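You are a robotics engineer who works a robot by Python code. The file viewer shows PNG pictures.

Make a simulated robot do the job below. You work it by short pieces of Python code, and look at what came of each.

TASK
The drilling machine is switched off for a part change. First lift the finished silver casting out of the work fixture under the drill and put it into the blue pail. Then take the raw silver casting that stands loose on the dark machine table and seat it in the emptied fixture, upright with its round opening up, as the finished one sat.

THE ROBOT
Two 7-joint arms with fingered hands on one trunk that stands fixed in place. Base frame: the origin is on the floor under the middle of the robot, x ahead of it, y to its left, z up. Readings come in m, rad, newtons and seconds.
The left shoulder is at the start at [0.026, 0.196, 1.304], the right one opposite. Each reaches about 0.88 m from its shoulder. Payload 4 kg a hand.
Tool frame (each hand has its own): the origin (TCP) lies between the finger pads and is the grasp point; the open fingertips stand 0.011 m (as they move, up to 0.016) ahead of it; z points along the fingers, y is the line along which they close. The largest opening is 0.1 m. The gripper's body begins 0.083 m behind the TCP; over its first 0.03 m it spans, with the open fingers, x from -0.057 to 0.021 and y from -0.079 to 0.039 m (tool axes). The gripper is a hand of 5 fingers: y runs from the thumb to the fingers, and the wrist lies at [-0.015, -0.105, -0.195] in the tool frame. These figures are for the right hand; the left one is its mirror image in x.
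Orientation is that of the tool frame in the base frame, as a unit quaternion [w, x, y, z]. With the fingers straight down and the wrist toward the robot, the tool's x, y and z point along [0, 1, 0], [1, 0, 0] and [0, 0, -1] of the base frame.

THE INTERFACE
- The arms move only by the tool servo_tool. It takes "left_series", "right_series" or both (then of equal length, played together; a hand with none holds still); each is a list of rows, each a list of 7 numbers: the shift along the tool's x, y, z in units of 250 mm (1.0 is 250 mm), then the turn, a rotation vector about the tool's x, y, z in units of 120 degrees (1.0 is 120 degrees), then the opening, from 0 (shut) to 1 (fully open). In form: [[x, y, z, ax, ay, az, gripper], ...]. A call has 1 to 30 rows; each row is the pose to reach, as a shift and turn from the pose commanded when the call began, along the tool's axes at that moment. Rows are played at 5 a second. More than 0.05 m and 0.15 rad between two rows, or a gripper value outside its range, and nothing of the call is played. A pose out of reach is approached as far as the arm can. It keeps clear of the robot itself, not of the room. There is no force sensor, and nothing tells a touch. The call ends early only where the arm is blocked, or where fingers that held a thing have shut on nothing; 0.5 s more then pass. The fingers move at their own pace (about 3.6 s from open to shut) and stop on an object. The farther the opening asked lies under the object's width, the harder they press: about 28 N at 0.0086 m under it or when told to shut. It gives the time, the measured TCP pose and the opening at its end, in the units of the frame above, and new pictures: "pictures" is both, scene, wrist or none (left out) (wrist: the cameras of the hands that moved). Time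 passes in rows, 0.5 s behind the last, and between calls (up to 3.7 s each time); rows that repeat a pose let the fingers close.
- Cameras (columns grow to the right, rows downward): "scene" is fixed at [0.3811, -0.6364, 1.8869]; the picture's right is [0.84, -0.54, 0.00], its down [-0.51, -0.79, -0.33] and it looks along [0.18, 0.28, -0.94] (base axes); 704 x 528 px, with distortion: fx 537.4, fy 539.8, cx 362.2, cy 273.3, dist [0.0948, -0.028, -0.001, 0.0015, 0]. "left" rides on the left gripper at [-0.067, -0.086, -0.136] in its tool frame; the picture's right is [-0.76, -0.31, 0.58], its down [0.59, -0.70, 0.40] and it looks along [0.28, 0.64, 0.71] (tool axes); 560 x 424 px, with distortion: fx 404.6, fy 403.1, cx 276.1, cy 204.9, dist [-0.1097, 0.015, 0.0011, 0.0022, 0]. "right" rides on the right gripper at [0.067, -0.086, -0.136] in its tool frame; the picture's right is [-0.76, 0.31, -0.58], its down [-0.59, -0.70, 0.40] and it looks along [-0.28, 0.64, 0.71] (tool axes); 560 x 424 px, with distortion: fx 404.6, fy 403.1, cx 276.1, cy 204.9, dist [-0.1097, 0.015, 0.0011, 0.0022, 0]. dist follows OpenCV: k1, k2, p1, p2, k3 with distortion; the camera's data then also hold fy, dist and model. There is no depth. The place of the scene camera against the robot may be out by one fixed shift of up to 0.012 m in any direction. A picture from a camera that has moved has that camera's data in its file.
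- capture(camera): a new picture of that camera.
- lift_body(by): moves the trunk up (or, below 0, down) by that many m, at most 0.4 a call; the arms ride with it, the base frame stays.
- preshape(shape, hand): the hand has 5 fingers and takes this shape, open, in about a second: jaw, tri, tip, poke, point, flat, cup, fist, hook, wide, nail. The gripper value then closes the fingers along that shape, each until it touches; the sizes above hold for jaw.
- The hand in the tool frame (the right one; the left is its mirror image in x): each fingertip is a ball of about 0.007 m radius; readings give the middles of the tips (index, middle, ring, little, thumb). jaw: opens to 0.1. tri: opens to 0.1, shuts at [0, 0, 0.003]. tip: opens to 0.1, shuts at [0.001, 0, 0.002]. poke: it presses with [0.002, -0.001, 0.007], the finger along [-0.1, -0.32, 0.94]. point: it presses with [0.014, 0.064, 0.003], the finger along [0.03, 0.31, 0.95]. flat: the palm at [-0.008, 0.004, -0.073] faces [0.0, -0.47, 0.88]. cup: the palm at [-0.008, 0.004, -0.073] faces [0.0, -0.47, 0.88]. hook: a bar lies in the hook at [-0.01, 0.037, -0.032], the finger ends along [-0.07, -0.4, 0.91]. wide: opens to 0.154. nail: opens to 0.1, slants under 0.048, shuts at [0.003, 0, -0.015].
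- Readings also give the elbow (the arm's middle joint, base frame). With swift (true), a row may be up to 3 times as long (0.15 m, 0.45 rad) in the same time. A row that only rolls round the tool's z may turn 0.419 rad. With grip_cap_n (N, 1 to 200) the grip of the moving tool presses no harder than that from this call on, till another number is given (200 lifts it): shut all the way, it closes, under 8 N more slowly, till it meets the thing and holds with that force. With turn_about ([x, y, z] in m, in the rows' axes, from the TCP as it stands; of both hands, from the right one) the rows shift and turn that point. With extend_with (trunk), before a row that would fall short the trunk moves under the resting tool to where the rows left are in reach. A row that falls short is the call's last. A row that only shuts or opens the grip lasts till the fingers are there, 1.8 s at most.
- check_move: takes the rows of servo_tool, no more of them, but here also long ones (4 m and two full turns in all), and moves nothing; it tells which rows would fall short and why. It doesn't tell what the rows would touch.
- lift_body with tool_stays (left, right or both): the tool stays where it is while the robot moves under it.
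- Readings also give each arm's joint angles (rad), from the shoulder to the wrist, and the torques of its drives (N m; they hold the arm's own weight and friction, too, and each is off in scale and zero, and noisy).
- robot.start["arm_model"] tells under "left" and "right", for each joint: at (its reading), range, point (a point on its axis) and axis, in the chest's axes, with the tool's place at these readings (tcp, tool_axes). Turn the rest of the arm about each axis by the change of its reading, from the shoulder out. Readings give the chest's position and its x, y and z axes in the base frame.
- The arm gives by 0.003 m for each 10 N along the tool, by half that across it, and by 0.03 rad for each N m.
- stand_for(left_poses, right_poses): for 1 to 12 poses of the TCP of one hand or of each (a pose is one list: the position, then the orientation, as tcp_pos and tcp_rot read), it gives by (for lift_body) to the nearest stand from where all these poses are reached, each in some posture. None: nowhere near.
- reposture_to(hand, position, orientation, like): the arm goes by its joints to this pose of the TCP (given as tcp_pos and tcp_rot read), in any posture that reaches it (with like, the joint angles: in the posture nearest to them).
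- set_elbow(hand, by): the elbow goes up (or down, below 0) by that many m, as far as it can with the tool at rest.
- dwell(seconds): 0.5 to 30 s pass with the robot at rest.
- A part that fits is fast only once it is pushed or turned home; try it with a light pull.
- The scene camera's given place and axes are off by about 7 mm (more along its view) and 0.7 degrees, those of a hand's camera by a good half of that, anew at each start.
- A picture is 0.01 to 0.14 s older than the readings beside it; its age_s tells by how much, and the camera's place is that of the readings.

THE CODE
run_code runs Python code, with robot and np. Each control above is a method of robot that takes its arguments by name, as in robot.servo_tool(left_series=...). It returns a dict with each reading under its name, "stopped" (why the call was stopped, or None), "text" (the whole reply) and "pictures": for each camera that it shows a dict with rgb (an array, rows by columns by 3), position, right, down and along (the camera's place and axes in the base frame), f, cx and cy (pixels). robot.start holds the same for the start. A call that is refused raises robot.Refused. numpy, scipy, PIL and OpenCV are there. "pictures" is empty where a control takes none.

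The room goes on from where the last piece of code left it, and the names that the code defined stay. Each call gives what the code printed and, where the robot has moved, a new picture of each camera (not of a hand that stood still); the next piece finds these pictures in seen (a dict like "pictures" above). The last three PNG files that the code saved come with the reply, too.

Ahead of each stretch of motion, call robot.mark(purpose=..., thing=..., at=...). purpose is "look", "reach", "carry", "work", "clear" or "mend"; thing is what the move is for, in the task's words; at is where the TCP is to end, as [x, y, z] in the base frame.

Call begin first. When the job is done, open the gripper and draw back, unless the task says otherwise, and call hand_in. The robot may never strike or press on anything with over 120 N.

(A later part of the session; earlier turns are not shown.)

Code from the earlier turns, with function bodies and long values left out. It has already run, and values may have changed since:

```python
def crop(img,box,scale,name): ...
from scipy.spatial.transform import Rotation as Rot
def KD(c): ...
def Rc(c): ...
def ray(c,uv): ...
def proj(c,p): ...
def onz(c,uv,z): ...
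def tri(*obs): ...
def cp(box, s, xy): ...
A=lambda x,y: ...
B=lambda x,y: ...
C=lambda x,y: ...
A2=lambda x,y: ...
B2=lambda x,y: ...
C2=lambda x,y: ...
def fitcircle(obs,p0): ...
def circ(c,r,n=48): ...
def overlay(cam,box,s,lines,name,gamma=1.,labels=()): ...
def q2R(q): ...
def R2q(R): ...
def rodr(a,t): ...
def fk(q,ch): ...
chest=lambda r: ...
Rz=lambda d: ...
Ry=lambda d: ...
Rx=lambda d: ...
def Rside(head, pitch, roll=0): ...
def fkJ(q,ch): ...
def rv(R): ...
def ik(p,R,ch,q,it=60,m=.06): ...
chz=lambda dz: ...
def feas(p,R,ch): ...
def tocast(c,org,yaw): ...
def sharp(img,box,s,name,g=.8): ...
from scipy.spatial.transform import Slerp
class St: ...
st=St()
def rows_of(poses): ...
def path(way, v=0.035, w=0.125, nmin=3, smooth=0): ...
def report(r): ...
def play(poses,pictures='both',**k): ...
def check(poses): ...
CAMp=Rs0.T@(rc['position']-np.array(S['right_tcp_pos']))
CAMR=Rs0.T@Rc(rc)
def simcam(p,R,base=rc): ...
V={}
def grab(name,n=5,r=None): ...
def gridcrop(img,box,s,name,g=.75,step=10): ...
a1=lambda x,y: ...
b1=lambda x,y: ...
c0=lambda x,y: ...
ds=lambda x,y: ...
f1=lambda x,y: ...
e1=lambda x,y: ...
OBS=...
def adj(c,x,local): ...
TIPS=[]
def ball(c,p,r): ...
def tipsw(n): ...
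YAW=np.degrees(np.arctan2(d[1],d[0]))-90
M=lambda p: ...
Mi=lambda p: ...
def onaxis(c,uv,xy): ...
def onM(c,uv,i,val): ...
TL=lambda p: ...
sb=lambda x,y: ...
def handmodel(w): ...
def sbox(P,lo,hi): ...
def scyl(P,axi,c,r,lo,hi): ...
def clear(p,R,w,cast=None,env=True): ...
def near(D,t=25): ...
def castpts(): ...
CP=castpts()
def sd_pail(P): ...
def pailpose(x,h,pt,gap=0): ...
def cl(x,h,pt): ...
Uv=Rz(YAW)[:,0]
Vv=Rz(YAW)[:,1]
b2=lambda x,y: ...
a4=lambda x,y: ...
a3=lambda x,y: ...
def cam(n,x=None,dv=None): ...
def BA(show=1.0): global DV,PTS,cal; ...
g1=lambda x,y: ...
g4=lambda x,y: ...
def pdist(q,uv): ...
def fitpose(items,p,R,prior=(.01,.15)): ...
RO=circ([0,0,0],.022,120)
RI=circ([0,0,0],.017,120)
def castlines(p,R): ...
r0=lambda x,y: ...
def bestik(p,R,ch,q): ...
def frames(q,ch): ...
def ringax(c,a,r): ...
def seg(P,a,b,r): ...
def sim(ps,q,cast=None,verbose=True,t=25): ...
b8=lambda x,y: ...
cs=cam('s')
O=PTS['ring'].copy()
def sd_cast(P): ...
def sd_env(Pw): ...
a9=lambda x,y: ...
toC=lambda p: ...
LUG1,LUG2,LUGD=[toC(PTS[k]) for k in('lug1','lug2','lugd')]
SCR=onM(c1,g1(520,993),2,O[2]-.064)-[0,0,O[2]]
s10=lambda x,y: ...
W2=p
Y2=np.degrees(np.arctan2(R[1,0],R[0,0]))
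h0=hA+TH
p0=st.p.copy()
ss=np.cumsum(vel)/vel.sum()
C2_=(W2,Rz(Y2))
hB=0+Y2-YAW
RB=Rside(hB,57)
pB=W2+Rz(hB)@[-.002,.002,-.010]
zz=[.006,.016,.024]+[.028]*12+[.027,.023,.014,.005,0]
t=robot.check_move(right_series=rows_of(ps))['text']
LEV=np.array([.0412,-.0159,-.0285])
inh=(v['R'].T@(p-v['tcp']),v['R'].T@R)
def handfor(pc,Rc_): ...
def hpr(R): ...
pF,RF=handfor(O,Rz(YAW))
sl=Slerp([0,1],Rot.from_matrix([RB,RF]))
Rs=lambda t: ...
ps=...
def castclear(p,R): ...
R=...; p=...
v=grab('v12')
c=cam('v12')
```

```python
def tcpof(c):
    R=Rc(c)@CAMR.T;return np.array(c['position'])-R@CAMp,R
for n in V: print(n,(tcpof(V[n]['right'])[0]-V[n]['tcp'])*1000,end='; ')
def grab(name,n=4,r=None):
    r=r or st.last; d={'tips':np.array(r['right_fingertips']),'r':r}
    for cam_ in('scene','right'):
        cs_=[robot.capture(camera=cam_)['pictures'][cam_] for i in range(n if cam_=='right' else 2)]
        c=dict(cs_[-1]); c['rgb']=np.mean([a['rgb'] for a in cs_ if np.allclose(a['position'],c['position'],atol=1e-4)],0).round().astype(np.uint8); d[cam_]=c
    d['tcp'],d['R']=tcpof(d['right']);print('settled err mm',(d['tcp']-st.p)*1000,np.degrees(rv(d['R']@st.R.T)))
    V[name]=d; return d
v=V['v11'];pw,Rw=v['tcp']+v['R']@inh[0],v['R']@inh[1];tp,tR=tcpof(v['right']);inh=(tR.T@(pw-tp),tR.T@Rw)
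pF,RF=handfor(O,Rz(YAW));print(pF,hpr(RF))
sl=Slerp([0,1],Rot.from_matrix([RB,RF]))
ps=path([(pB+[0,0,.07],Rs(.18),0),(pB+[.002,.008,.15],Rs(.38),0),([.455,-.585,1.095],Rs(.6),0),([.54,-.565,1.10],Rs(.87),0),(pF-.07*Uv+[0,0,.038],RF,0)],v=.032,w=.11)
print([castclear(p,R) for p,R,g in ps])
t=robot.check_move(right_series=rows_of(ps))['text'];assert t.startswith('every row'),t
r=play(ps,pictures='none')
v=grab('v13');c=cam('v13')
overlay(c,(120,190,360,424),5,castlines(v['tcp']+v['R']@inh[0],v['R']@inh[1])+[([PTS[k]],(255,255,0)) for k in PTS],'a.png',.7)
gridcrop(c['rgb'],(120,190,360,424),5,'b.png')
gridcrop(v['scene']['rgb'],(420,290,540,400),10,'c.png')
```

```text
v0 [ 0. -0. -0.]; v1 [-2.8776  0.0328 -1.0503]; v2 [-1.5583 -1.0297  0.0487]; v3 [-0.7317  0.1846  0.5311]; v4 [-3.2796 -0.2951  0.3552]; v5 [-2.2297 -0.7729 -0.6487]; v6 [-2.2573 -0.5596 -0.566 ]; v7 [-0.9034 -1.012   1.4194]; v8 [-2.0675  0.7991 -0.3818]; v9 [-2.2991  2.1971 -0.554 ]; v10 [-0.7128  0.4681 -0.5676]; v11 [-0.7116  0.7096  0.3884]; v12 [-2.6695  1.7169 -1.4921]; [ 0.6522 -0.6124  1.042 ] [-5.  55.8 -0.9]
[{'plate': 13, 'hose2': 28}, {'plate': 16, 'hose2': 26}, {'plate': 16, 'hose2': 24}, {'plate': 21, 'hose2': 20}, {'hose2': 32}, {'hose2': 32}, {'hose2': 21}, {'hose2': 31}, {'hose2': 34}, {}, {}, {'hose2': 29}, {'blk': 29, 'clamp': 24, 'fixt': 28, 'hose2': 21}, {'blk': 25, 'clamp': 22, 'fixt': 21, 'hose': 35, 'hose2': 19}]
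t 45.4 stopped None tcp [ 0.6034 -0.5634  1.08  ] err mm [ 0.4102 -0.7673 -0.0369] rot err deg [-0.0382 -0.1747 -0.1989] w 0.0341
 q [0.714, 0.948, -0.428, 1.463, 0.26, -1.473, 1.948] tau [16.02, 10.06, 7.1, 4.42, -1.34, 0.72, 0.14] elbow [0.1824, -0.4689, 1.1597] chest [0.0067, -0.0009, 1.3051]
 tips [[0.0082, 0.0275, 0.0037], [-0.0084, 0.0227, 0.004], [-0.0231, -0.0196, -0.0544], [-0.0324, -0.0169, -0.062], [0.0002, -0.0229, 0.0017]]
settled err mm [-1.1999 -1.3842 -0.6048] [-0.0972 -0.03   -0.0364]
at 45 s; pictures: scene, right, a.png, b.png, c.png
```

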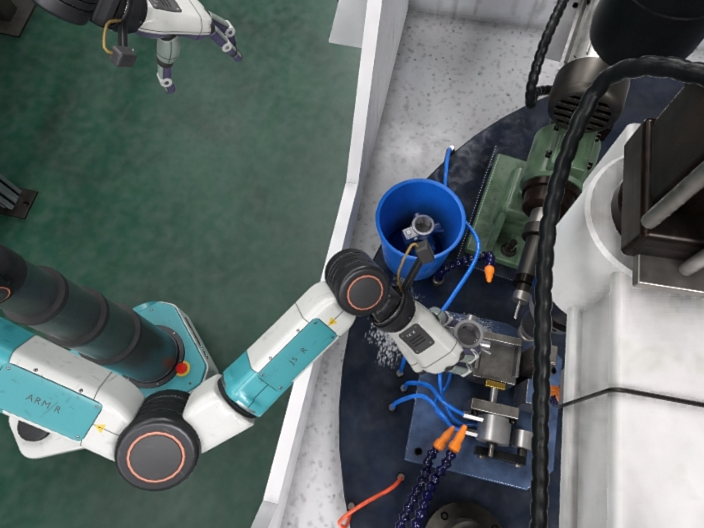

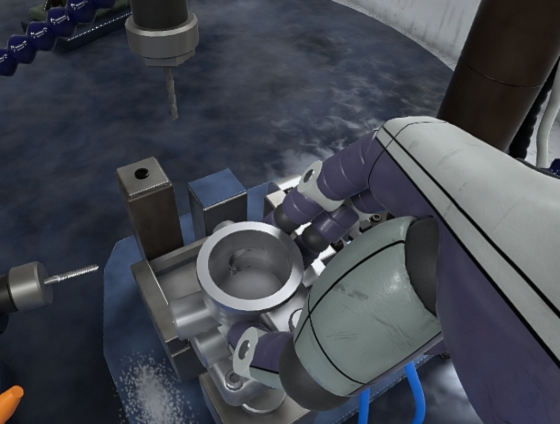

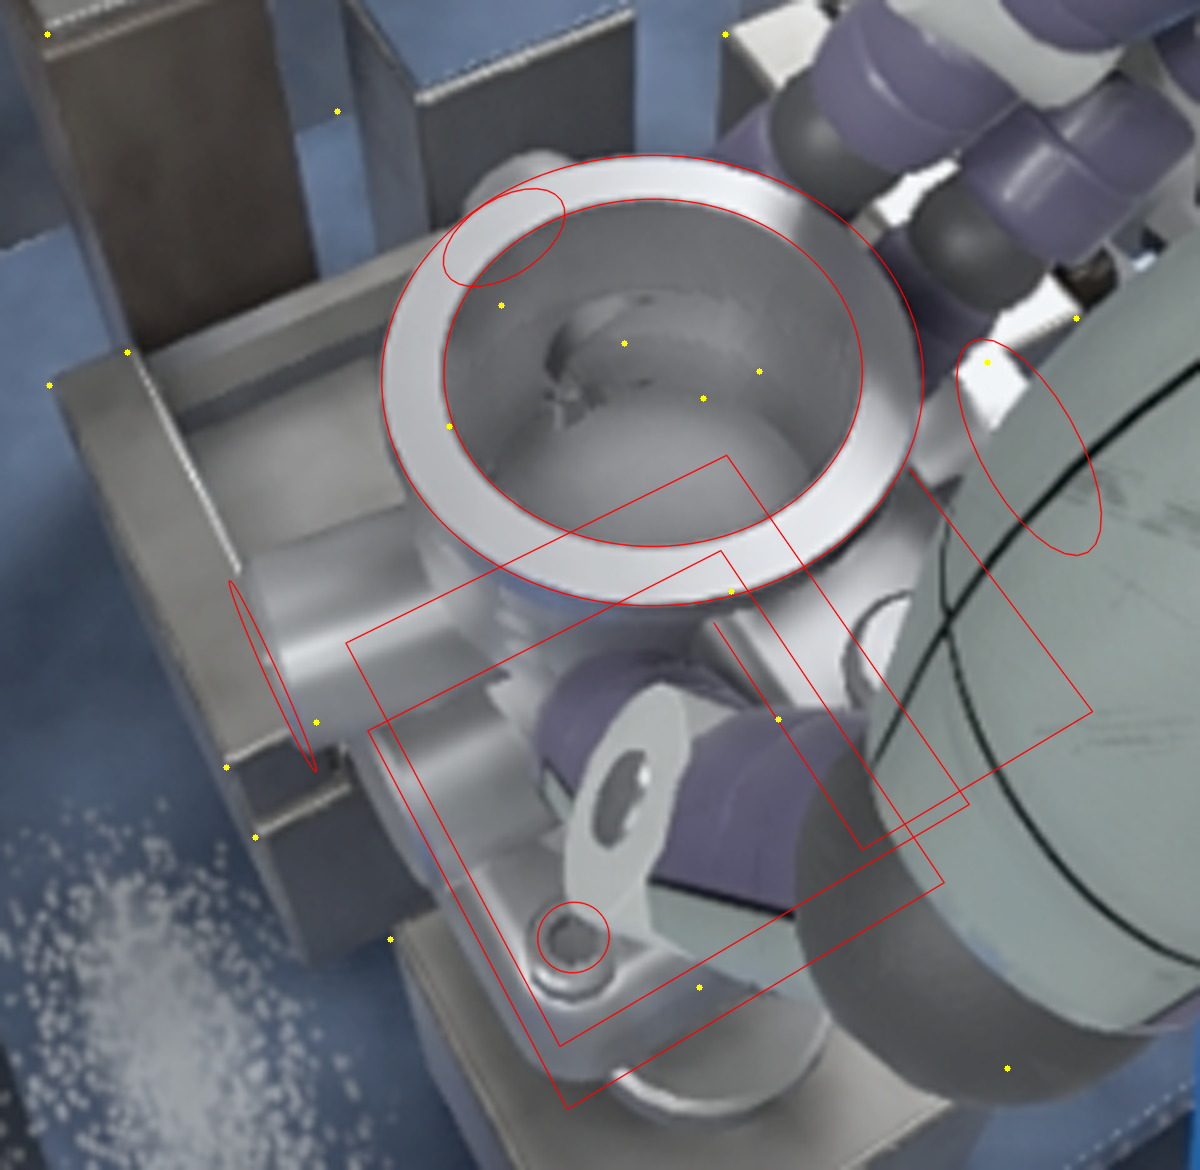

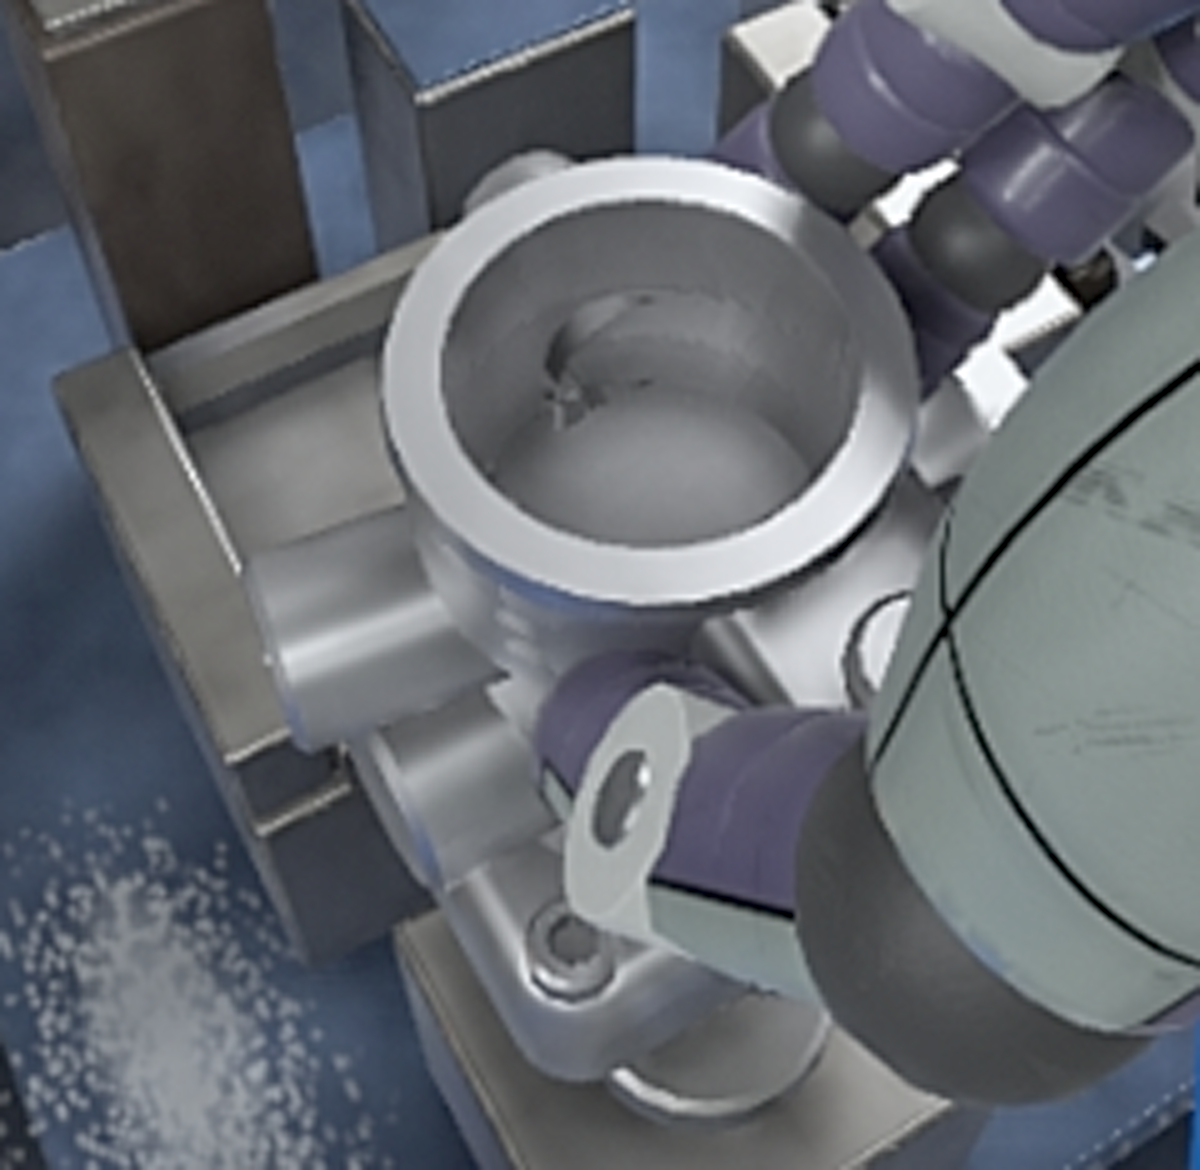

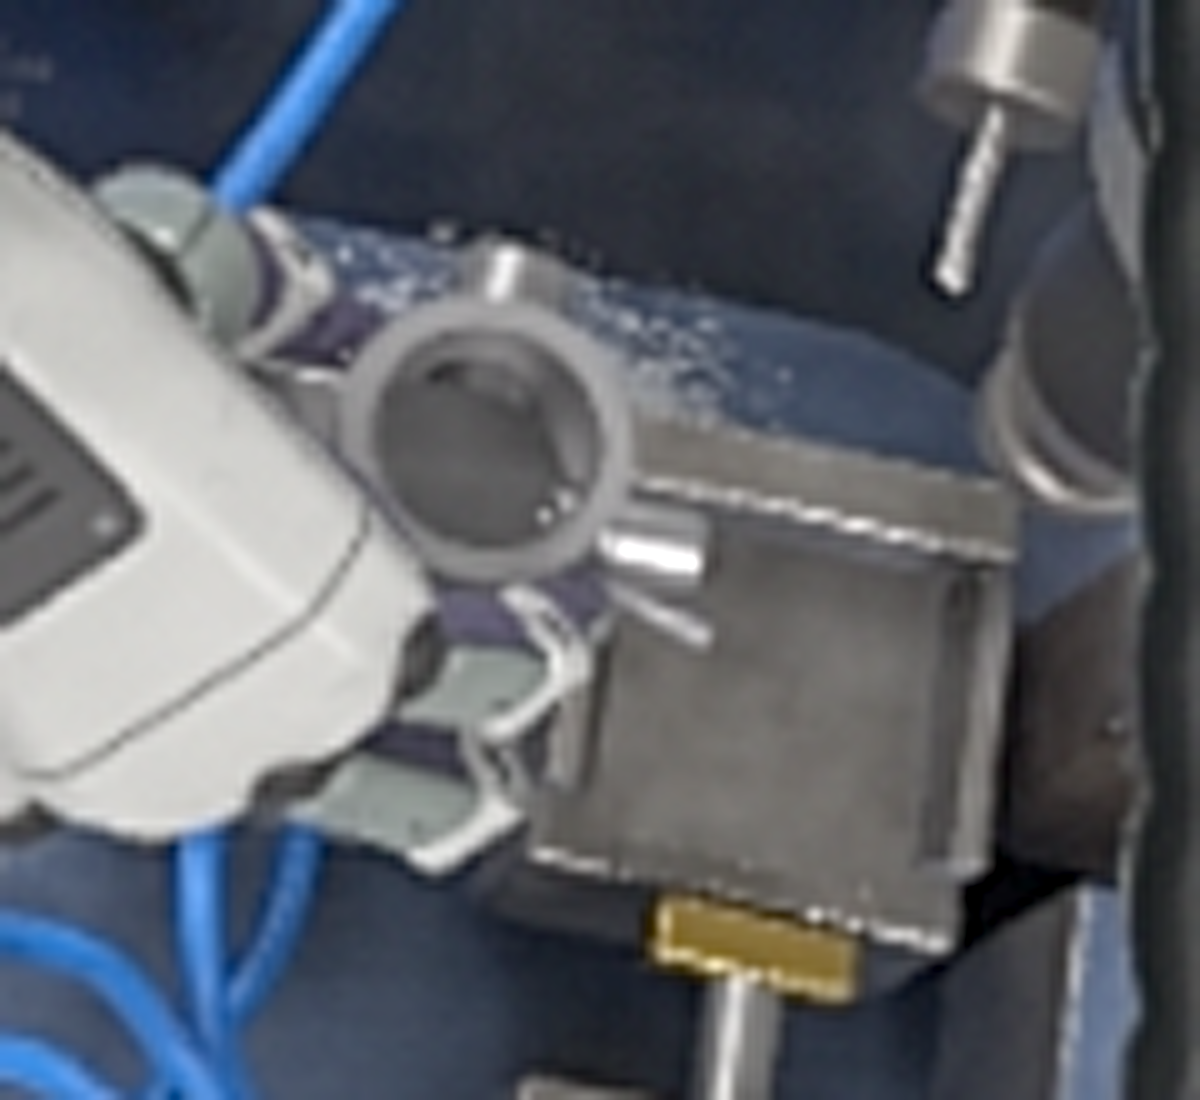

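```python
s13=lambda x,y:cp((420,290),10,(x,y))
for k,u in{'w2':(54,381),'w3':(132,347),'w1':(229,762),'f2':(259,833),'post1':(50,28),'p3':(727,32),'b4':(395,933)}.items(): OBS[k]['v13']=a9(*u)
tp,tR=tcpof(V['v1']['right']);t1=tp+V['v1']['tips']@tR.T
TIPS[:5]=[(a[0],t1[i],a[2],a[3]) for a,i in zip(TIPS[:5],(0,1,4,4,0))]
BA();cs=cam('s');c1=cam('v1');c=cam('v13');O=PTS['ring'].copy();print(O)
for k in ['vdrill','w1','w2','w3','w4','f1','f2']: print(k,toC(PTS[k]))
print('lip',[toC(tri((c1,a),(cam('v0'),b))[0]) for a,b in[(g1(1040,866),c0(992,590)),(g1(1092,836),c0(1004,622))]])
print('back wall inner',[onM(c,a9(*u),2,O[2]-.0816)-[0,0,O[2]] for u in[(176,416),(392,316),(150,355),(430,232)]])
SCR=onM(c1,g1(520,993),2,O[2]-.064)-[0,0,O[2]]
SM=onM(cs,ds(812,266),2,O[2]-.02)-[0,0,O[2]];LEV=onM(cs,ds(990,610),2,O[2]-.0285)-[0,0,O[2]]
p,R=fitpose([(c,RO,[a9(383,370),a9(660,604),a9(920,390),a9(655,155),a9(500,565),a9(820,554),a9(425,260)]),(c,RI,[a9(441,370),a9(655,199),a9(655,546),a9(520,508),a9(800,497)]),(c,SCR,a9(571,938)),(cs,np.zeros(3),s13(489,440)),(cs,SM,s13(511,250)),(cs,LEV,s13(707,636))],v['tcp']+v['R']@inh[0],v['R']@inh[1])
print('casting in fixture frame',toC(p),'rot',np.degrees(rv(Rz(YAW).T@R)),'base centre',toC(p+R@[0,0,-.0925]))
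inh=(v['R'].T@(p-v['tcp']),v['R'].T@R);pF,RF=handfor(O,Rz(YAW));print(pF,hpr(RF))
def rrect(a,b,r,z):
    P=[]
    for sx,sy,a0 in[(1,1,0),(-1,1,90),(-1,-1,180),(1,-1,270)]:
        for t in np.radians(np.linspace(a0,a0+90,8)):P.append([sx*(a-r)+r*np.cos(t),sy*(b-r)+r*np.sin(t),z])
    return np.array(P+P[:1])
overlay(c,(170,310,290,424),9,[(rrect(.024,.024,.007,z)@R.T+p,(255,0,0)) for z in(-.069,-.0915)],'a.png',.7)
gridcrop(V['v5']['right']['rgb'],(470,80,560,185),9,'b.png')
gridcrop(V['v7']['right']['rgb'],(420,80,560,185),8,'c.png')
```

```text
cal [-7.7208  0.665   4.5177  3.0989  0.5849  1.6073  3.4595 -1.8398 -0.9876  0.9687 -5.6475  1.3322] rms 0.5864984093736729
v0 [-0.  -0.1  0.   0.2 -0.  -0.3]
v1 [ 0.1 -0.3 -0.2  1.3 -0.1 -0. ]
v13 [-0.1  0.2 -0.1 -0.8 -0.6 -0.2]
v2 [-0.1  0.1 -0.1 -0.5 -1.2 -0.2]
v3 [ 0.7 -0.2  0.1  0.4  1.3 -0.1]
v4 [-0.1  0.3  0.3 -0.7  0.   0.7]
v8 [ 0.  -0.1  0.   0.3  0.3  0.2]
noz [ 0.7154 -0.504   1.0226] {'s': 0.9, 'v0': 1.6, 'v1': 0.2, 'v4': 0.6}
pc2 [ 0.4436 -0.6643  0.907 ] {'s': 1.6, 'v8': 0.2}
[ 0.6609 -0.6135  1.0557]
vdrill [-0.0021  0.0002  0.0662]
w1 [-0.0322  0.0388 -0.0725]
w2 [ 0.0345  0.0392 -0.0725]
w3 [ 0.0345  0.0272 -0.0725]
w4 [-0.0323  0.0263 -0.0725]
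f1 [-0.0336 -0.0357 -0.0931]
f2 [-0.0335  0.0388 -0.093 ]
lip [array([-0.0208, -0.03  , -0.089 ]), array([-0.0204, -0.0362, -0.0895])]
back wall inner [array([ 0.0264,  0.025 , -0.0816]), array([ 0.0273, -0.0105, -0.0816]), array([ 0.0387,  0.0246, -0.0816]), array([ 0.0393, -0.0226, -0.0816])]
res [-0.4 -0.1 -0.3  0.1 -0.2 -0.3 -0.4  0.4  0.1  0.1  0.2  0.4 -0.   0.1  0.   0.1 -0.2  0.1  0.3  0.4]
casting in fixture frame [-0.0699 -0.0015  0.0368] rot [ 0.4743 -0.1268  0.7648] base centre [-0.0697 -0.0007 -0.0557]
[ 0.652  -0.6126  1.0427] [-5.8 56.1 -1.3]
at 45 s; pictures: a.png, b.png, c.png
```

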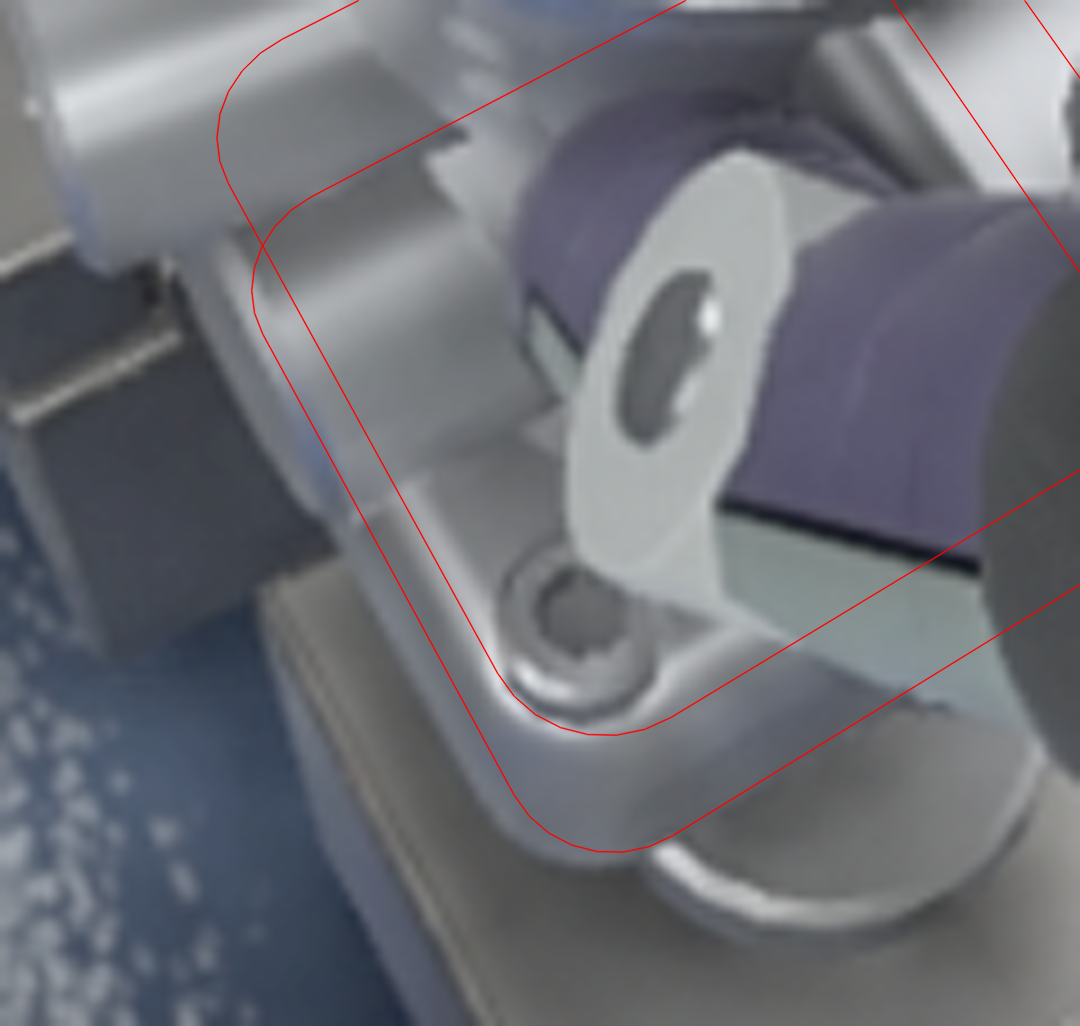

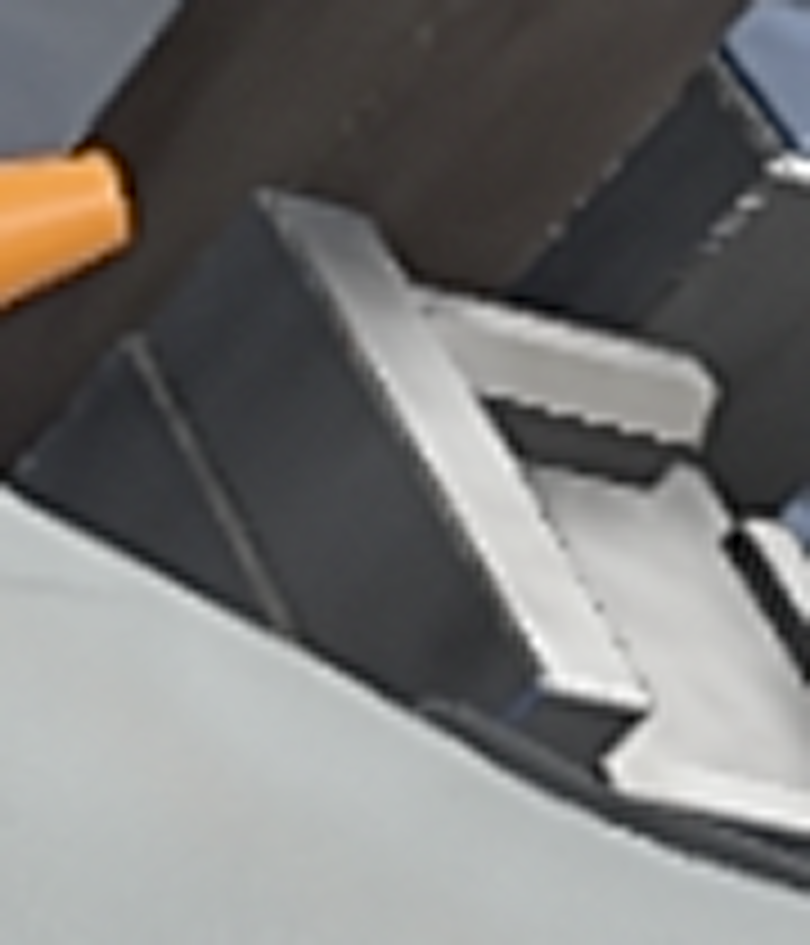

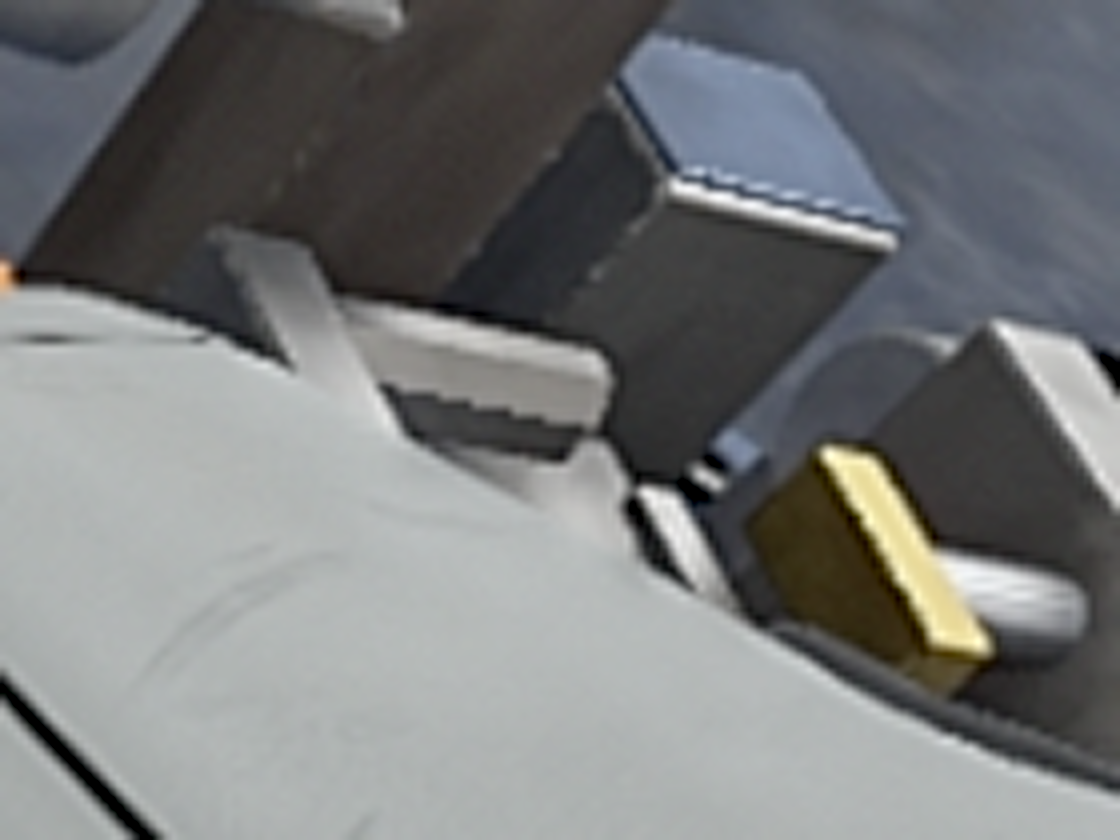

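```python
tgt=pF-.001*Uv-.002*Vv+[0,0,.025];p0=st.p.copy();sl2=Slerp([0,1],Rot.from_matrix([st.R,RF]))
ps=[(p0+(tgt-p0)*np.array([f,f,fz]),sl2(f).as_matrix(),0.) for f,fz in[(.08,.1),(.26,.3),(.48,.5),(.7,.65),(.87,.8),(.96,.92),(1,1)]]
for p,R,g in ps: print(near(clear(p,R,.04),25))
r=play(ps,pictures='none')
v=grab('v14');c=cam('v14')
p,R=v['tcp']+v['R']@inh[0],v['R']@inh[1]
print('casting',toC(p),'rot',np.degrees(rv(Rz(YAW).T@R)),'base',toC(p+R@[0,0,-.0925]))
fromC=lambda P:np.array(P)@Rz(YAW).T+O
FL=[(np.array([PTS[k] for k in('w1','w2','w3','w4','w1')]),(0,255,0)),(fromC([[-.029,.0246,-.0816],[-.029,-.0243,-.0816]]),(0,255,0))]
overlay(c,(120,190,360,424),5,castlines(p,R)[:3]+[(rrect(.0245,.0255,.007,-.092)@R.T+p,(255,0,0))]+FL,'a.png',.7)
```

```text
{}
{}
{}
{}
{}
{}
{'chuck': (23.6, 'palm')}
t 48.0 stopped None tcp [ 0.6483 -0.6117  1.0681] err mm [-1.5252  1.5962  0.3674] rot err deg [ 0.0958 -0.0937  0.1677] w 0.0337
 q [0.894, 0.836, -0.469, 1.086, 0.201, -1.278, 1.819] tau [18.93, 8.96, 5.46, 5.33, -1.18, 0.79, 0.1] elbow [0.2276, -0.4415, 1.1705] chest [0.007, -0.0, 1.305]
 tips [[0.0082, 0.0275, 0.0037], [-0.0084, 0.0227, 0.004], [-0.0229, -0.0182, -0.0555], [-0.0318, -0.0164, -0.0627], [0.001, -0.0239, 0.003]]
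settled err mm [-2.8382  1.5488 -1.2721] [-0.0035 -0.1106  0.3328]
casting [-0.0041 -0.0029  0.0237] rot [ 0.0762 -0.0803  0.3328] base [-0.004  -0.0028 -0.0688]
at 48 s; pictures: scene, right, a.png
```

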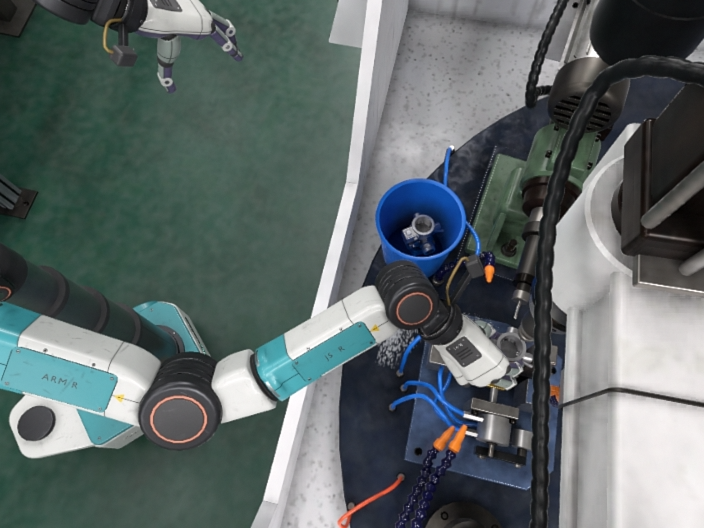

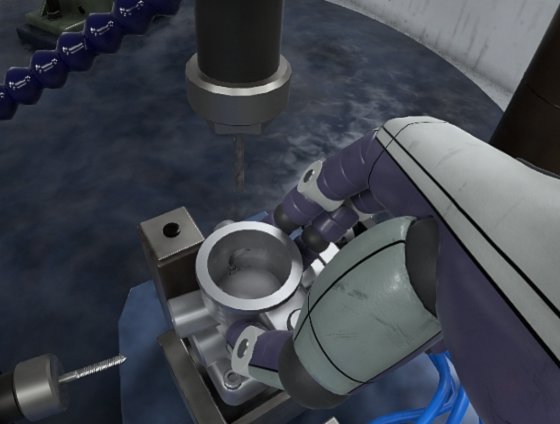

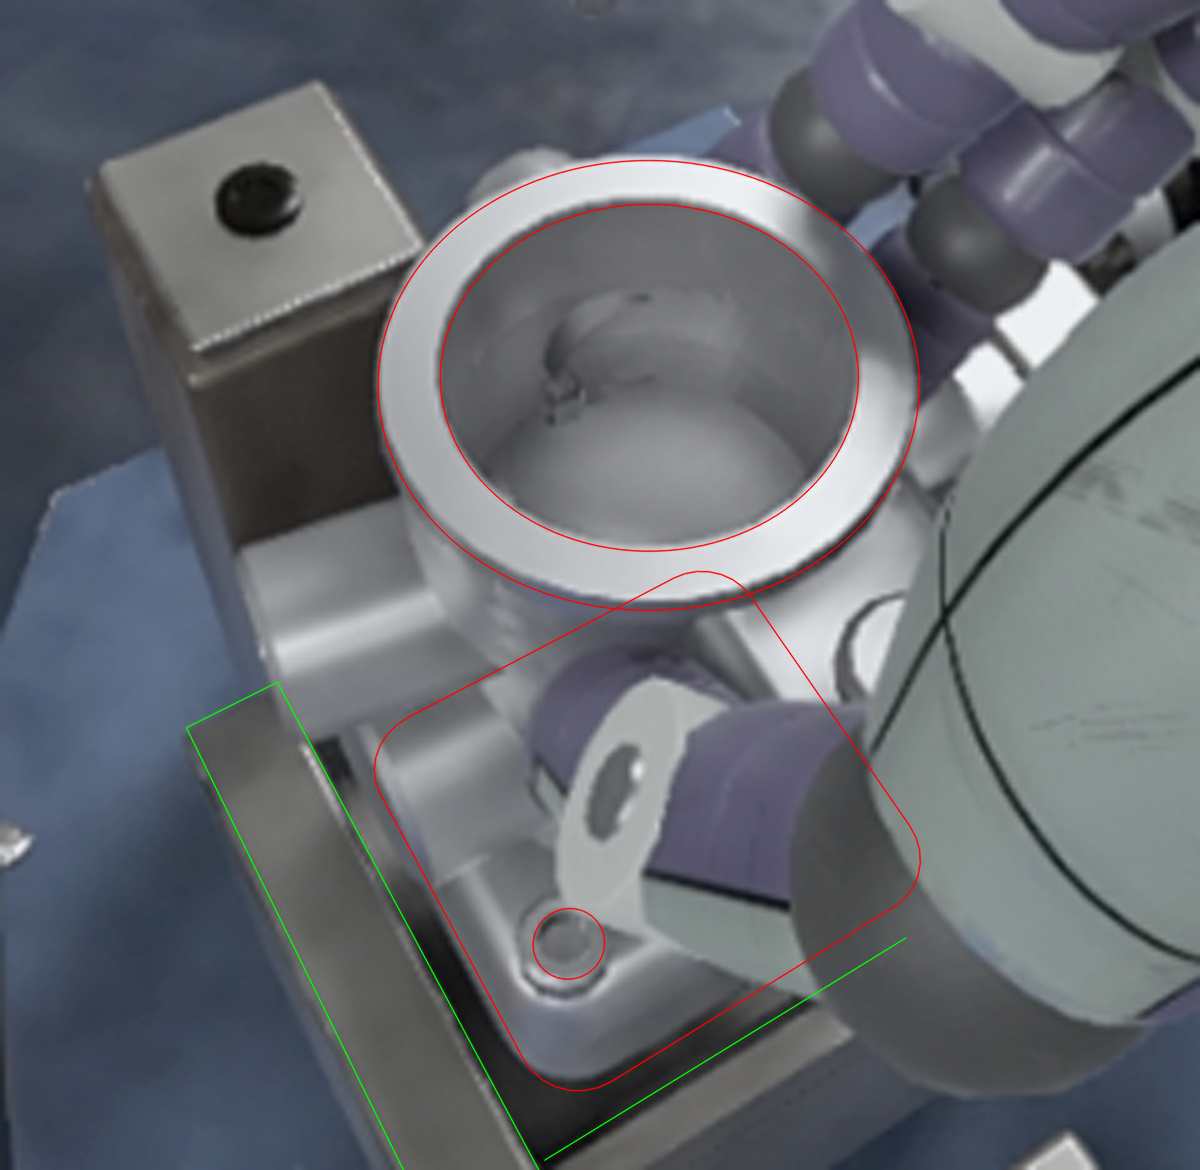

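```python
ps=[(pF+a*Uv+b*Vv+[0,0,z],RF,0.) for a,b,z in[(0,-.002,.023),(.001,-.002,.019),(.001,-.002,.015),(.001,-.0015,.011),(.001,-.001,.007),(.001,-.0005,.003),(.001,0,0),(.001,0,-.002)]]
r=play(ps,pictures='none')
v=grab('v15');c=cam('v15')
p,R=v['tcp']+v['R']@inh[0],v['R']@inh[1]
print('casting',toC(p),'rot',np.degrees(rv(Rz(YAW).T@R)),'base',toC(p+R@[0,0,-.0925]))
overlay(c,(120,190,360,424),5,castlines(O,Rz(YAW))[:3]+[(rrect(.0245,.0255,.007,-.092)@Rz(YAW).T+O,(255,0,0))]+FL,'a.png',.7)
overlay(cam('s:v15'),(450,300,560,400),9,castlines(O,Rz(YAW))[:2],'b.png',.7)
```

```text
t 49.9 stopped None tcp [ 0.653  -0.6124  1.0445] err mm [0.3465 0.9107 3.7674] rot err deg [-0.1084 -0.4481 -0.0049] w 0.0338
 q [0.887, 0.824, -0.504, 1.031, 0.197, -1.216, 1.854] tau [14.06, 7.53, 4.09, 4.44, -0.17, 0.11, -0.05] elbow [0.2288, -0.4381, 1.1678] chest [0.0074, 0.0004, 1.3039]
 tips [[0.0091, 0.0264, 0.0038], [-0.0084, 0.0227, 0.004], [-0.0239, -0.0191, -0.055], [-0.0318, -0.0164, -0.0627], [0.0005, -0.0231, 0.0023]]
settled err mm [-1.8522  0.0273  4.3053] [-0.0087 -0.4659  0.2047]
casting [-0.0004 -0.0013  0.0024] rot [ 0.325  -0.3339  0.2047] base [ 0.0001 -0.0008 -0.0901]
at 50 s; pictures: scene, right, a.png, b.png
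```

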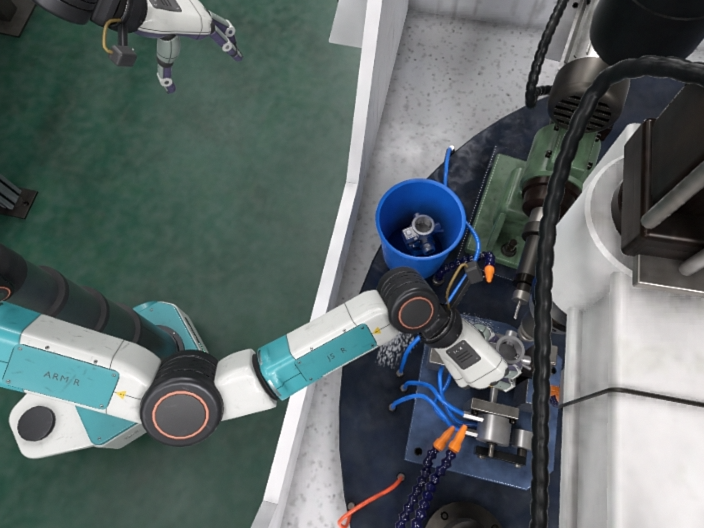

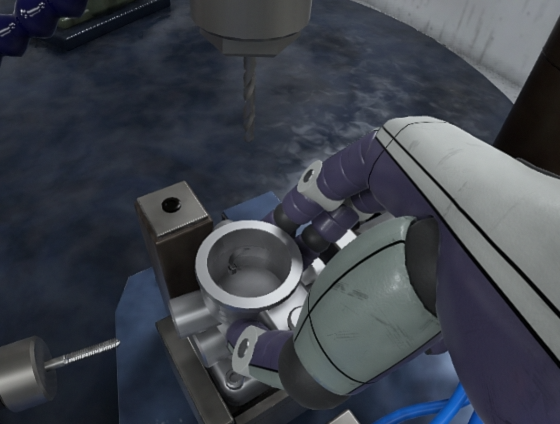

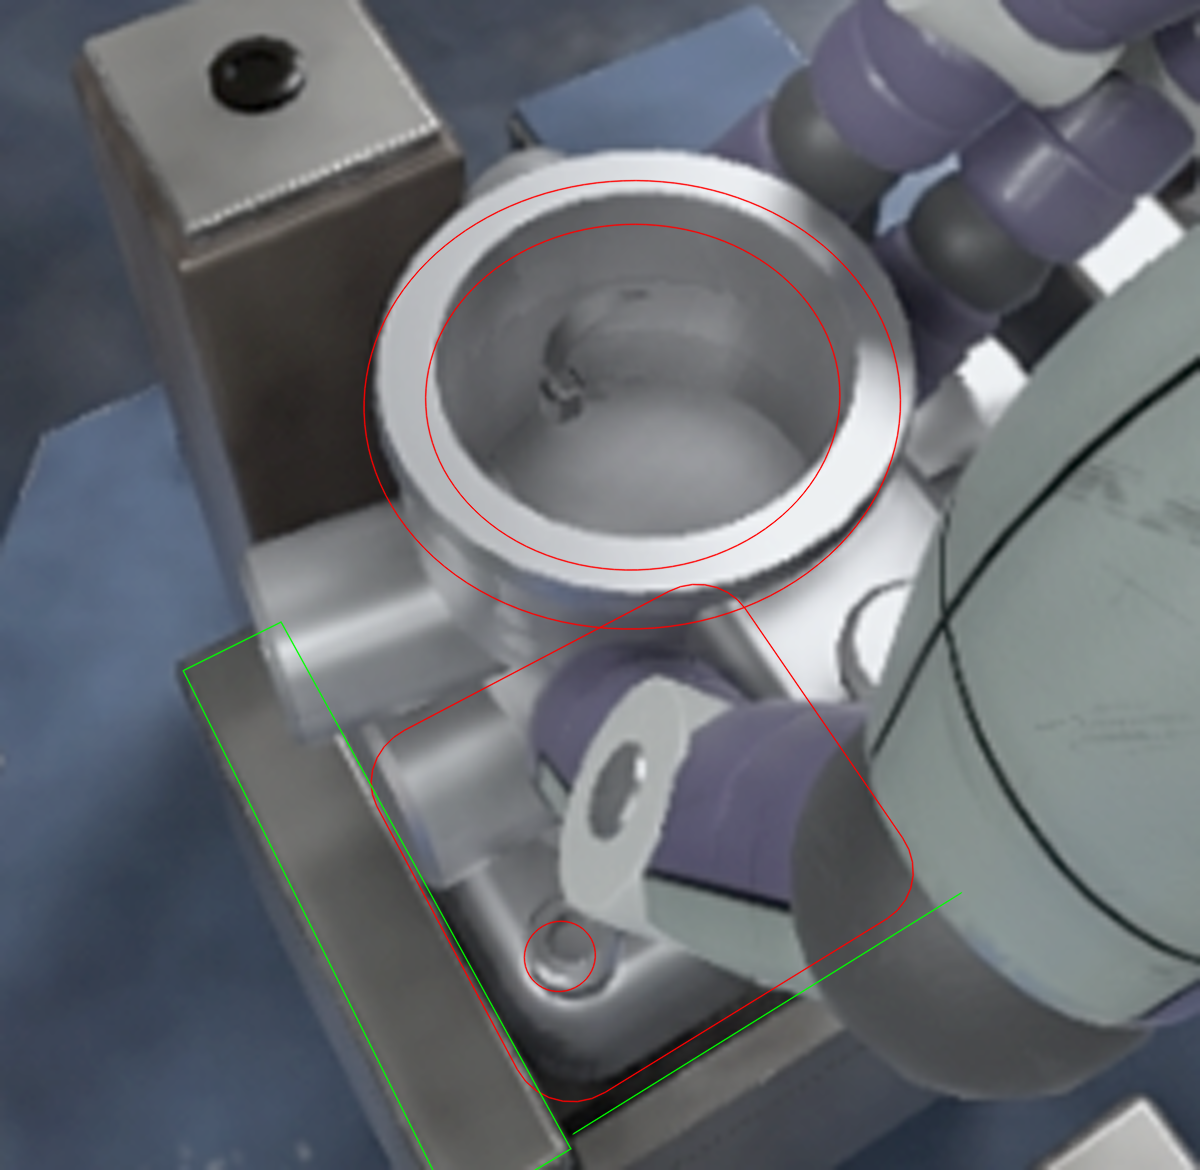

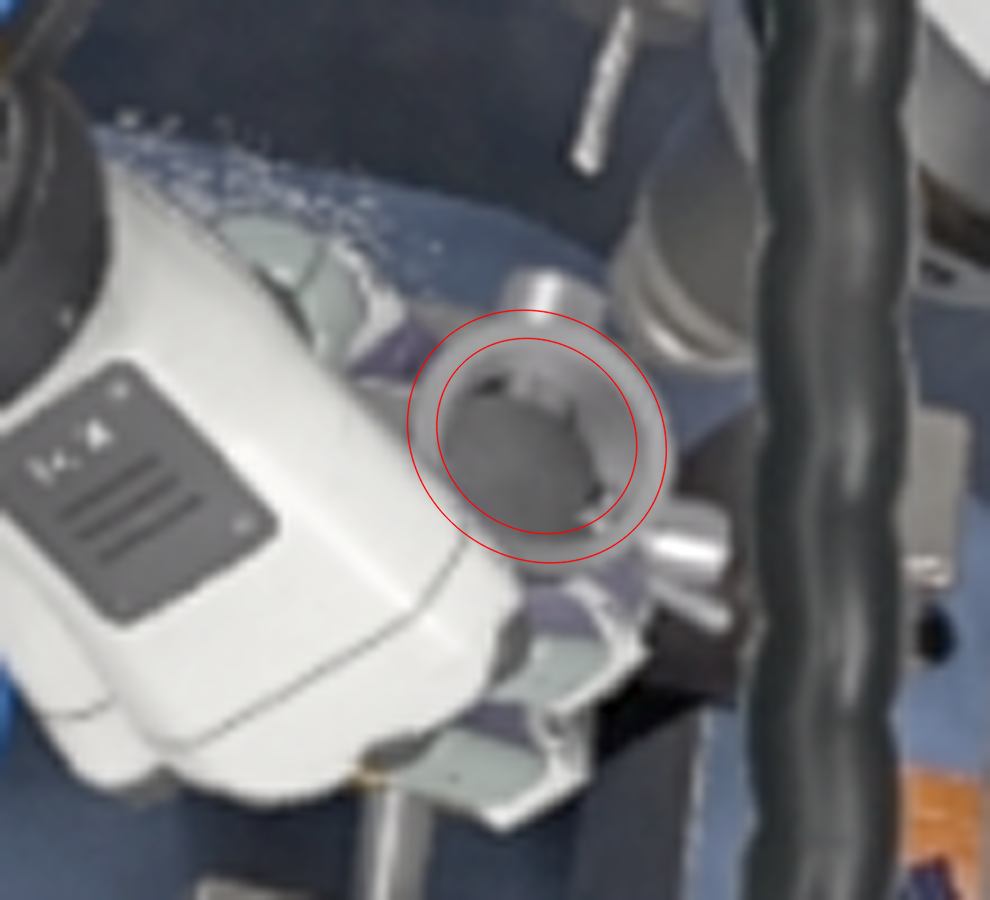

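```python
gridcrop(V['v15']['right']['rgb'],(90,120,370,424),4.5,'a.png')
gridcrop(V['v2']['right']['rgb'],(100,120,380,424),4.5,'b.png')
A_=V['v0']['scene']['rgb'][322:378,486:540];B_=V['v15']['scene']['rgb'][322:378,486:540]
gridcrop(np.concatenate([A_,B_],1),(0,0,108,56),14,'c.png')
```

```text
at 50 s; pictures: a.png, b.png, c.png
```

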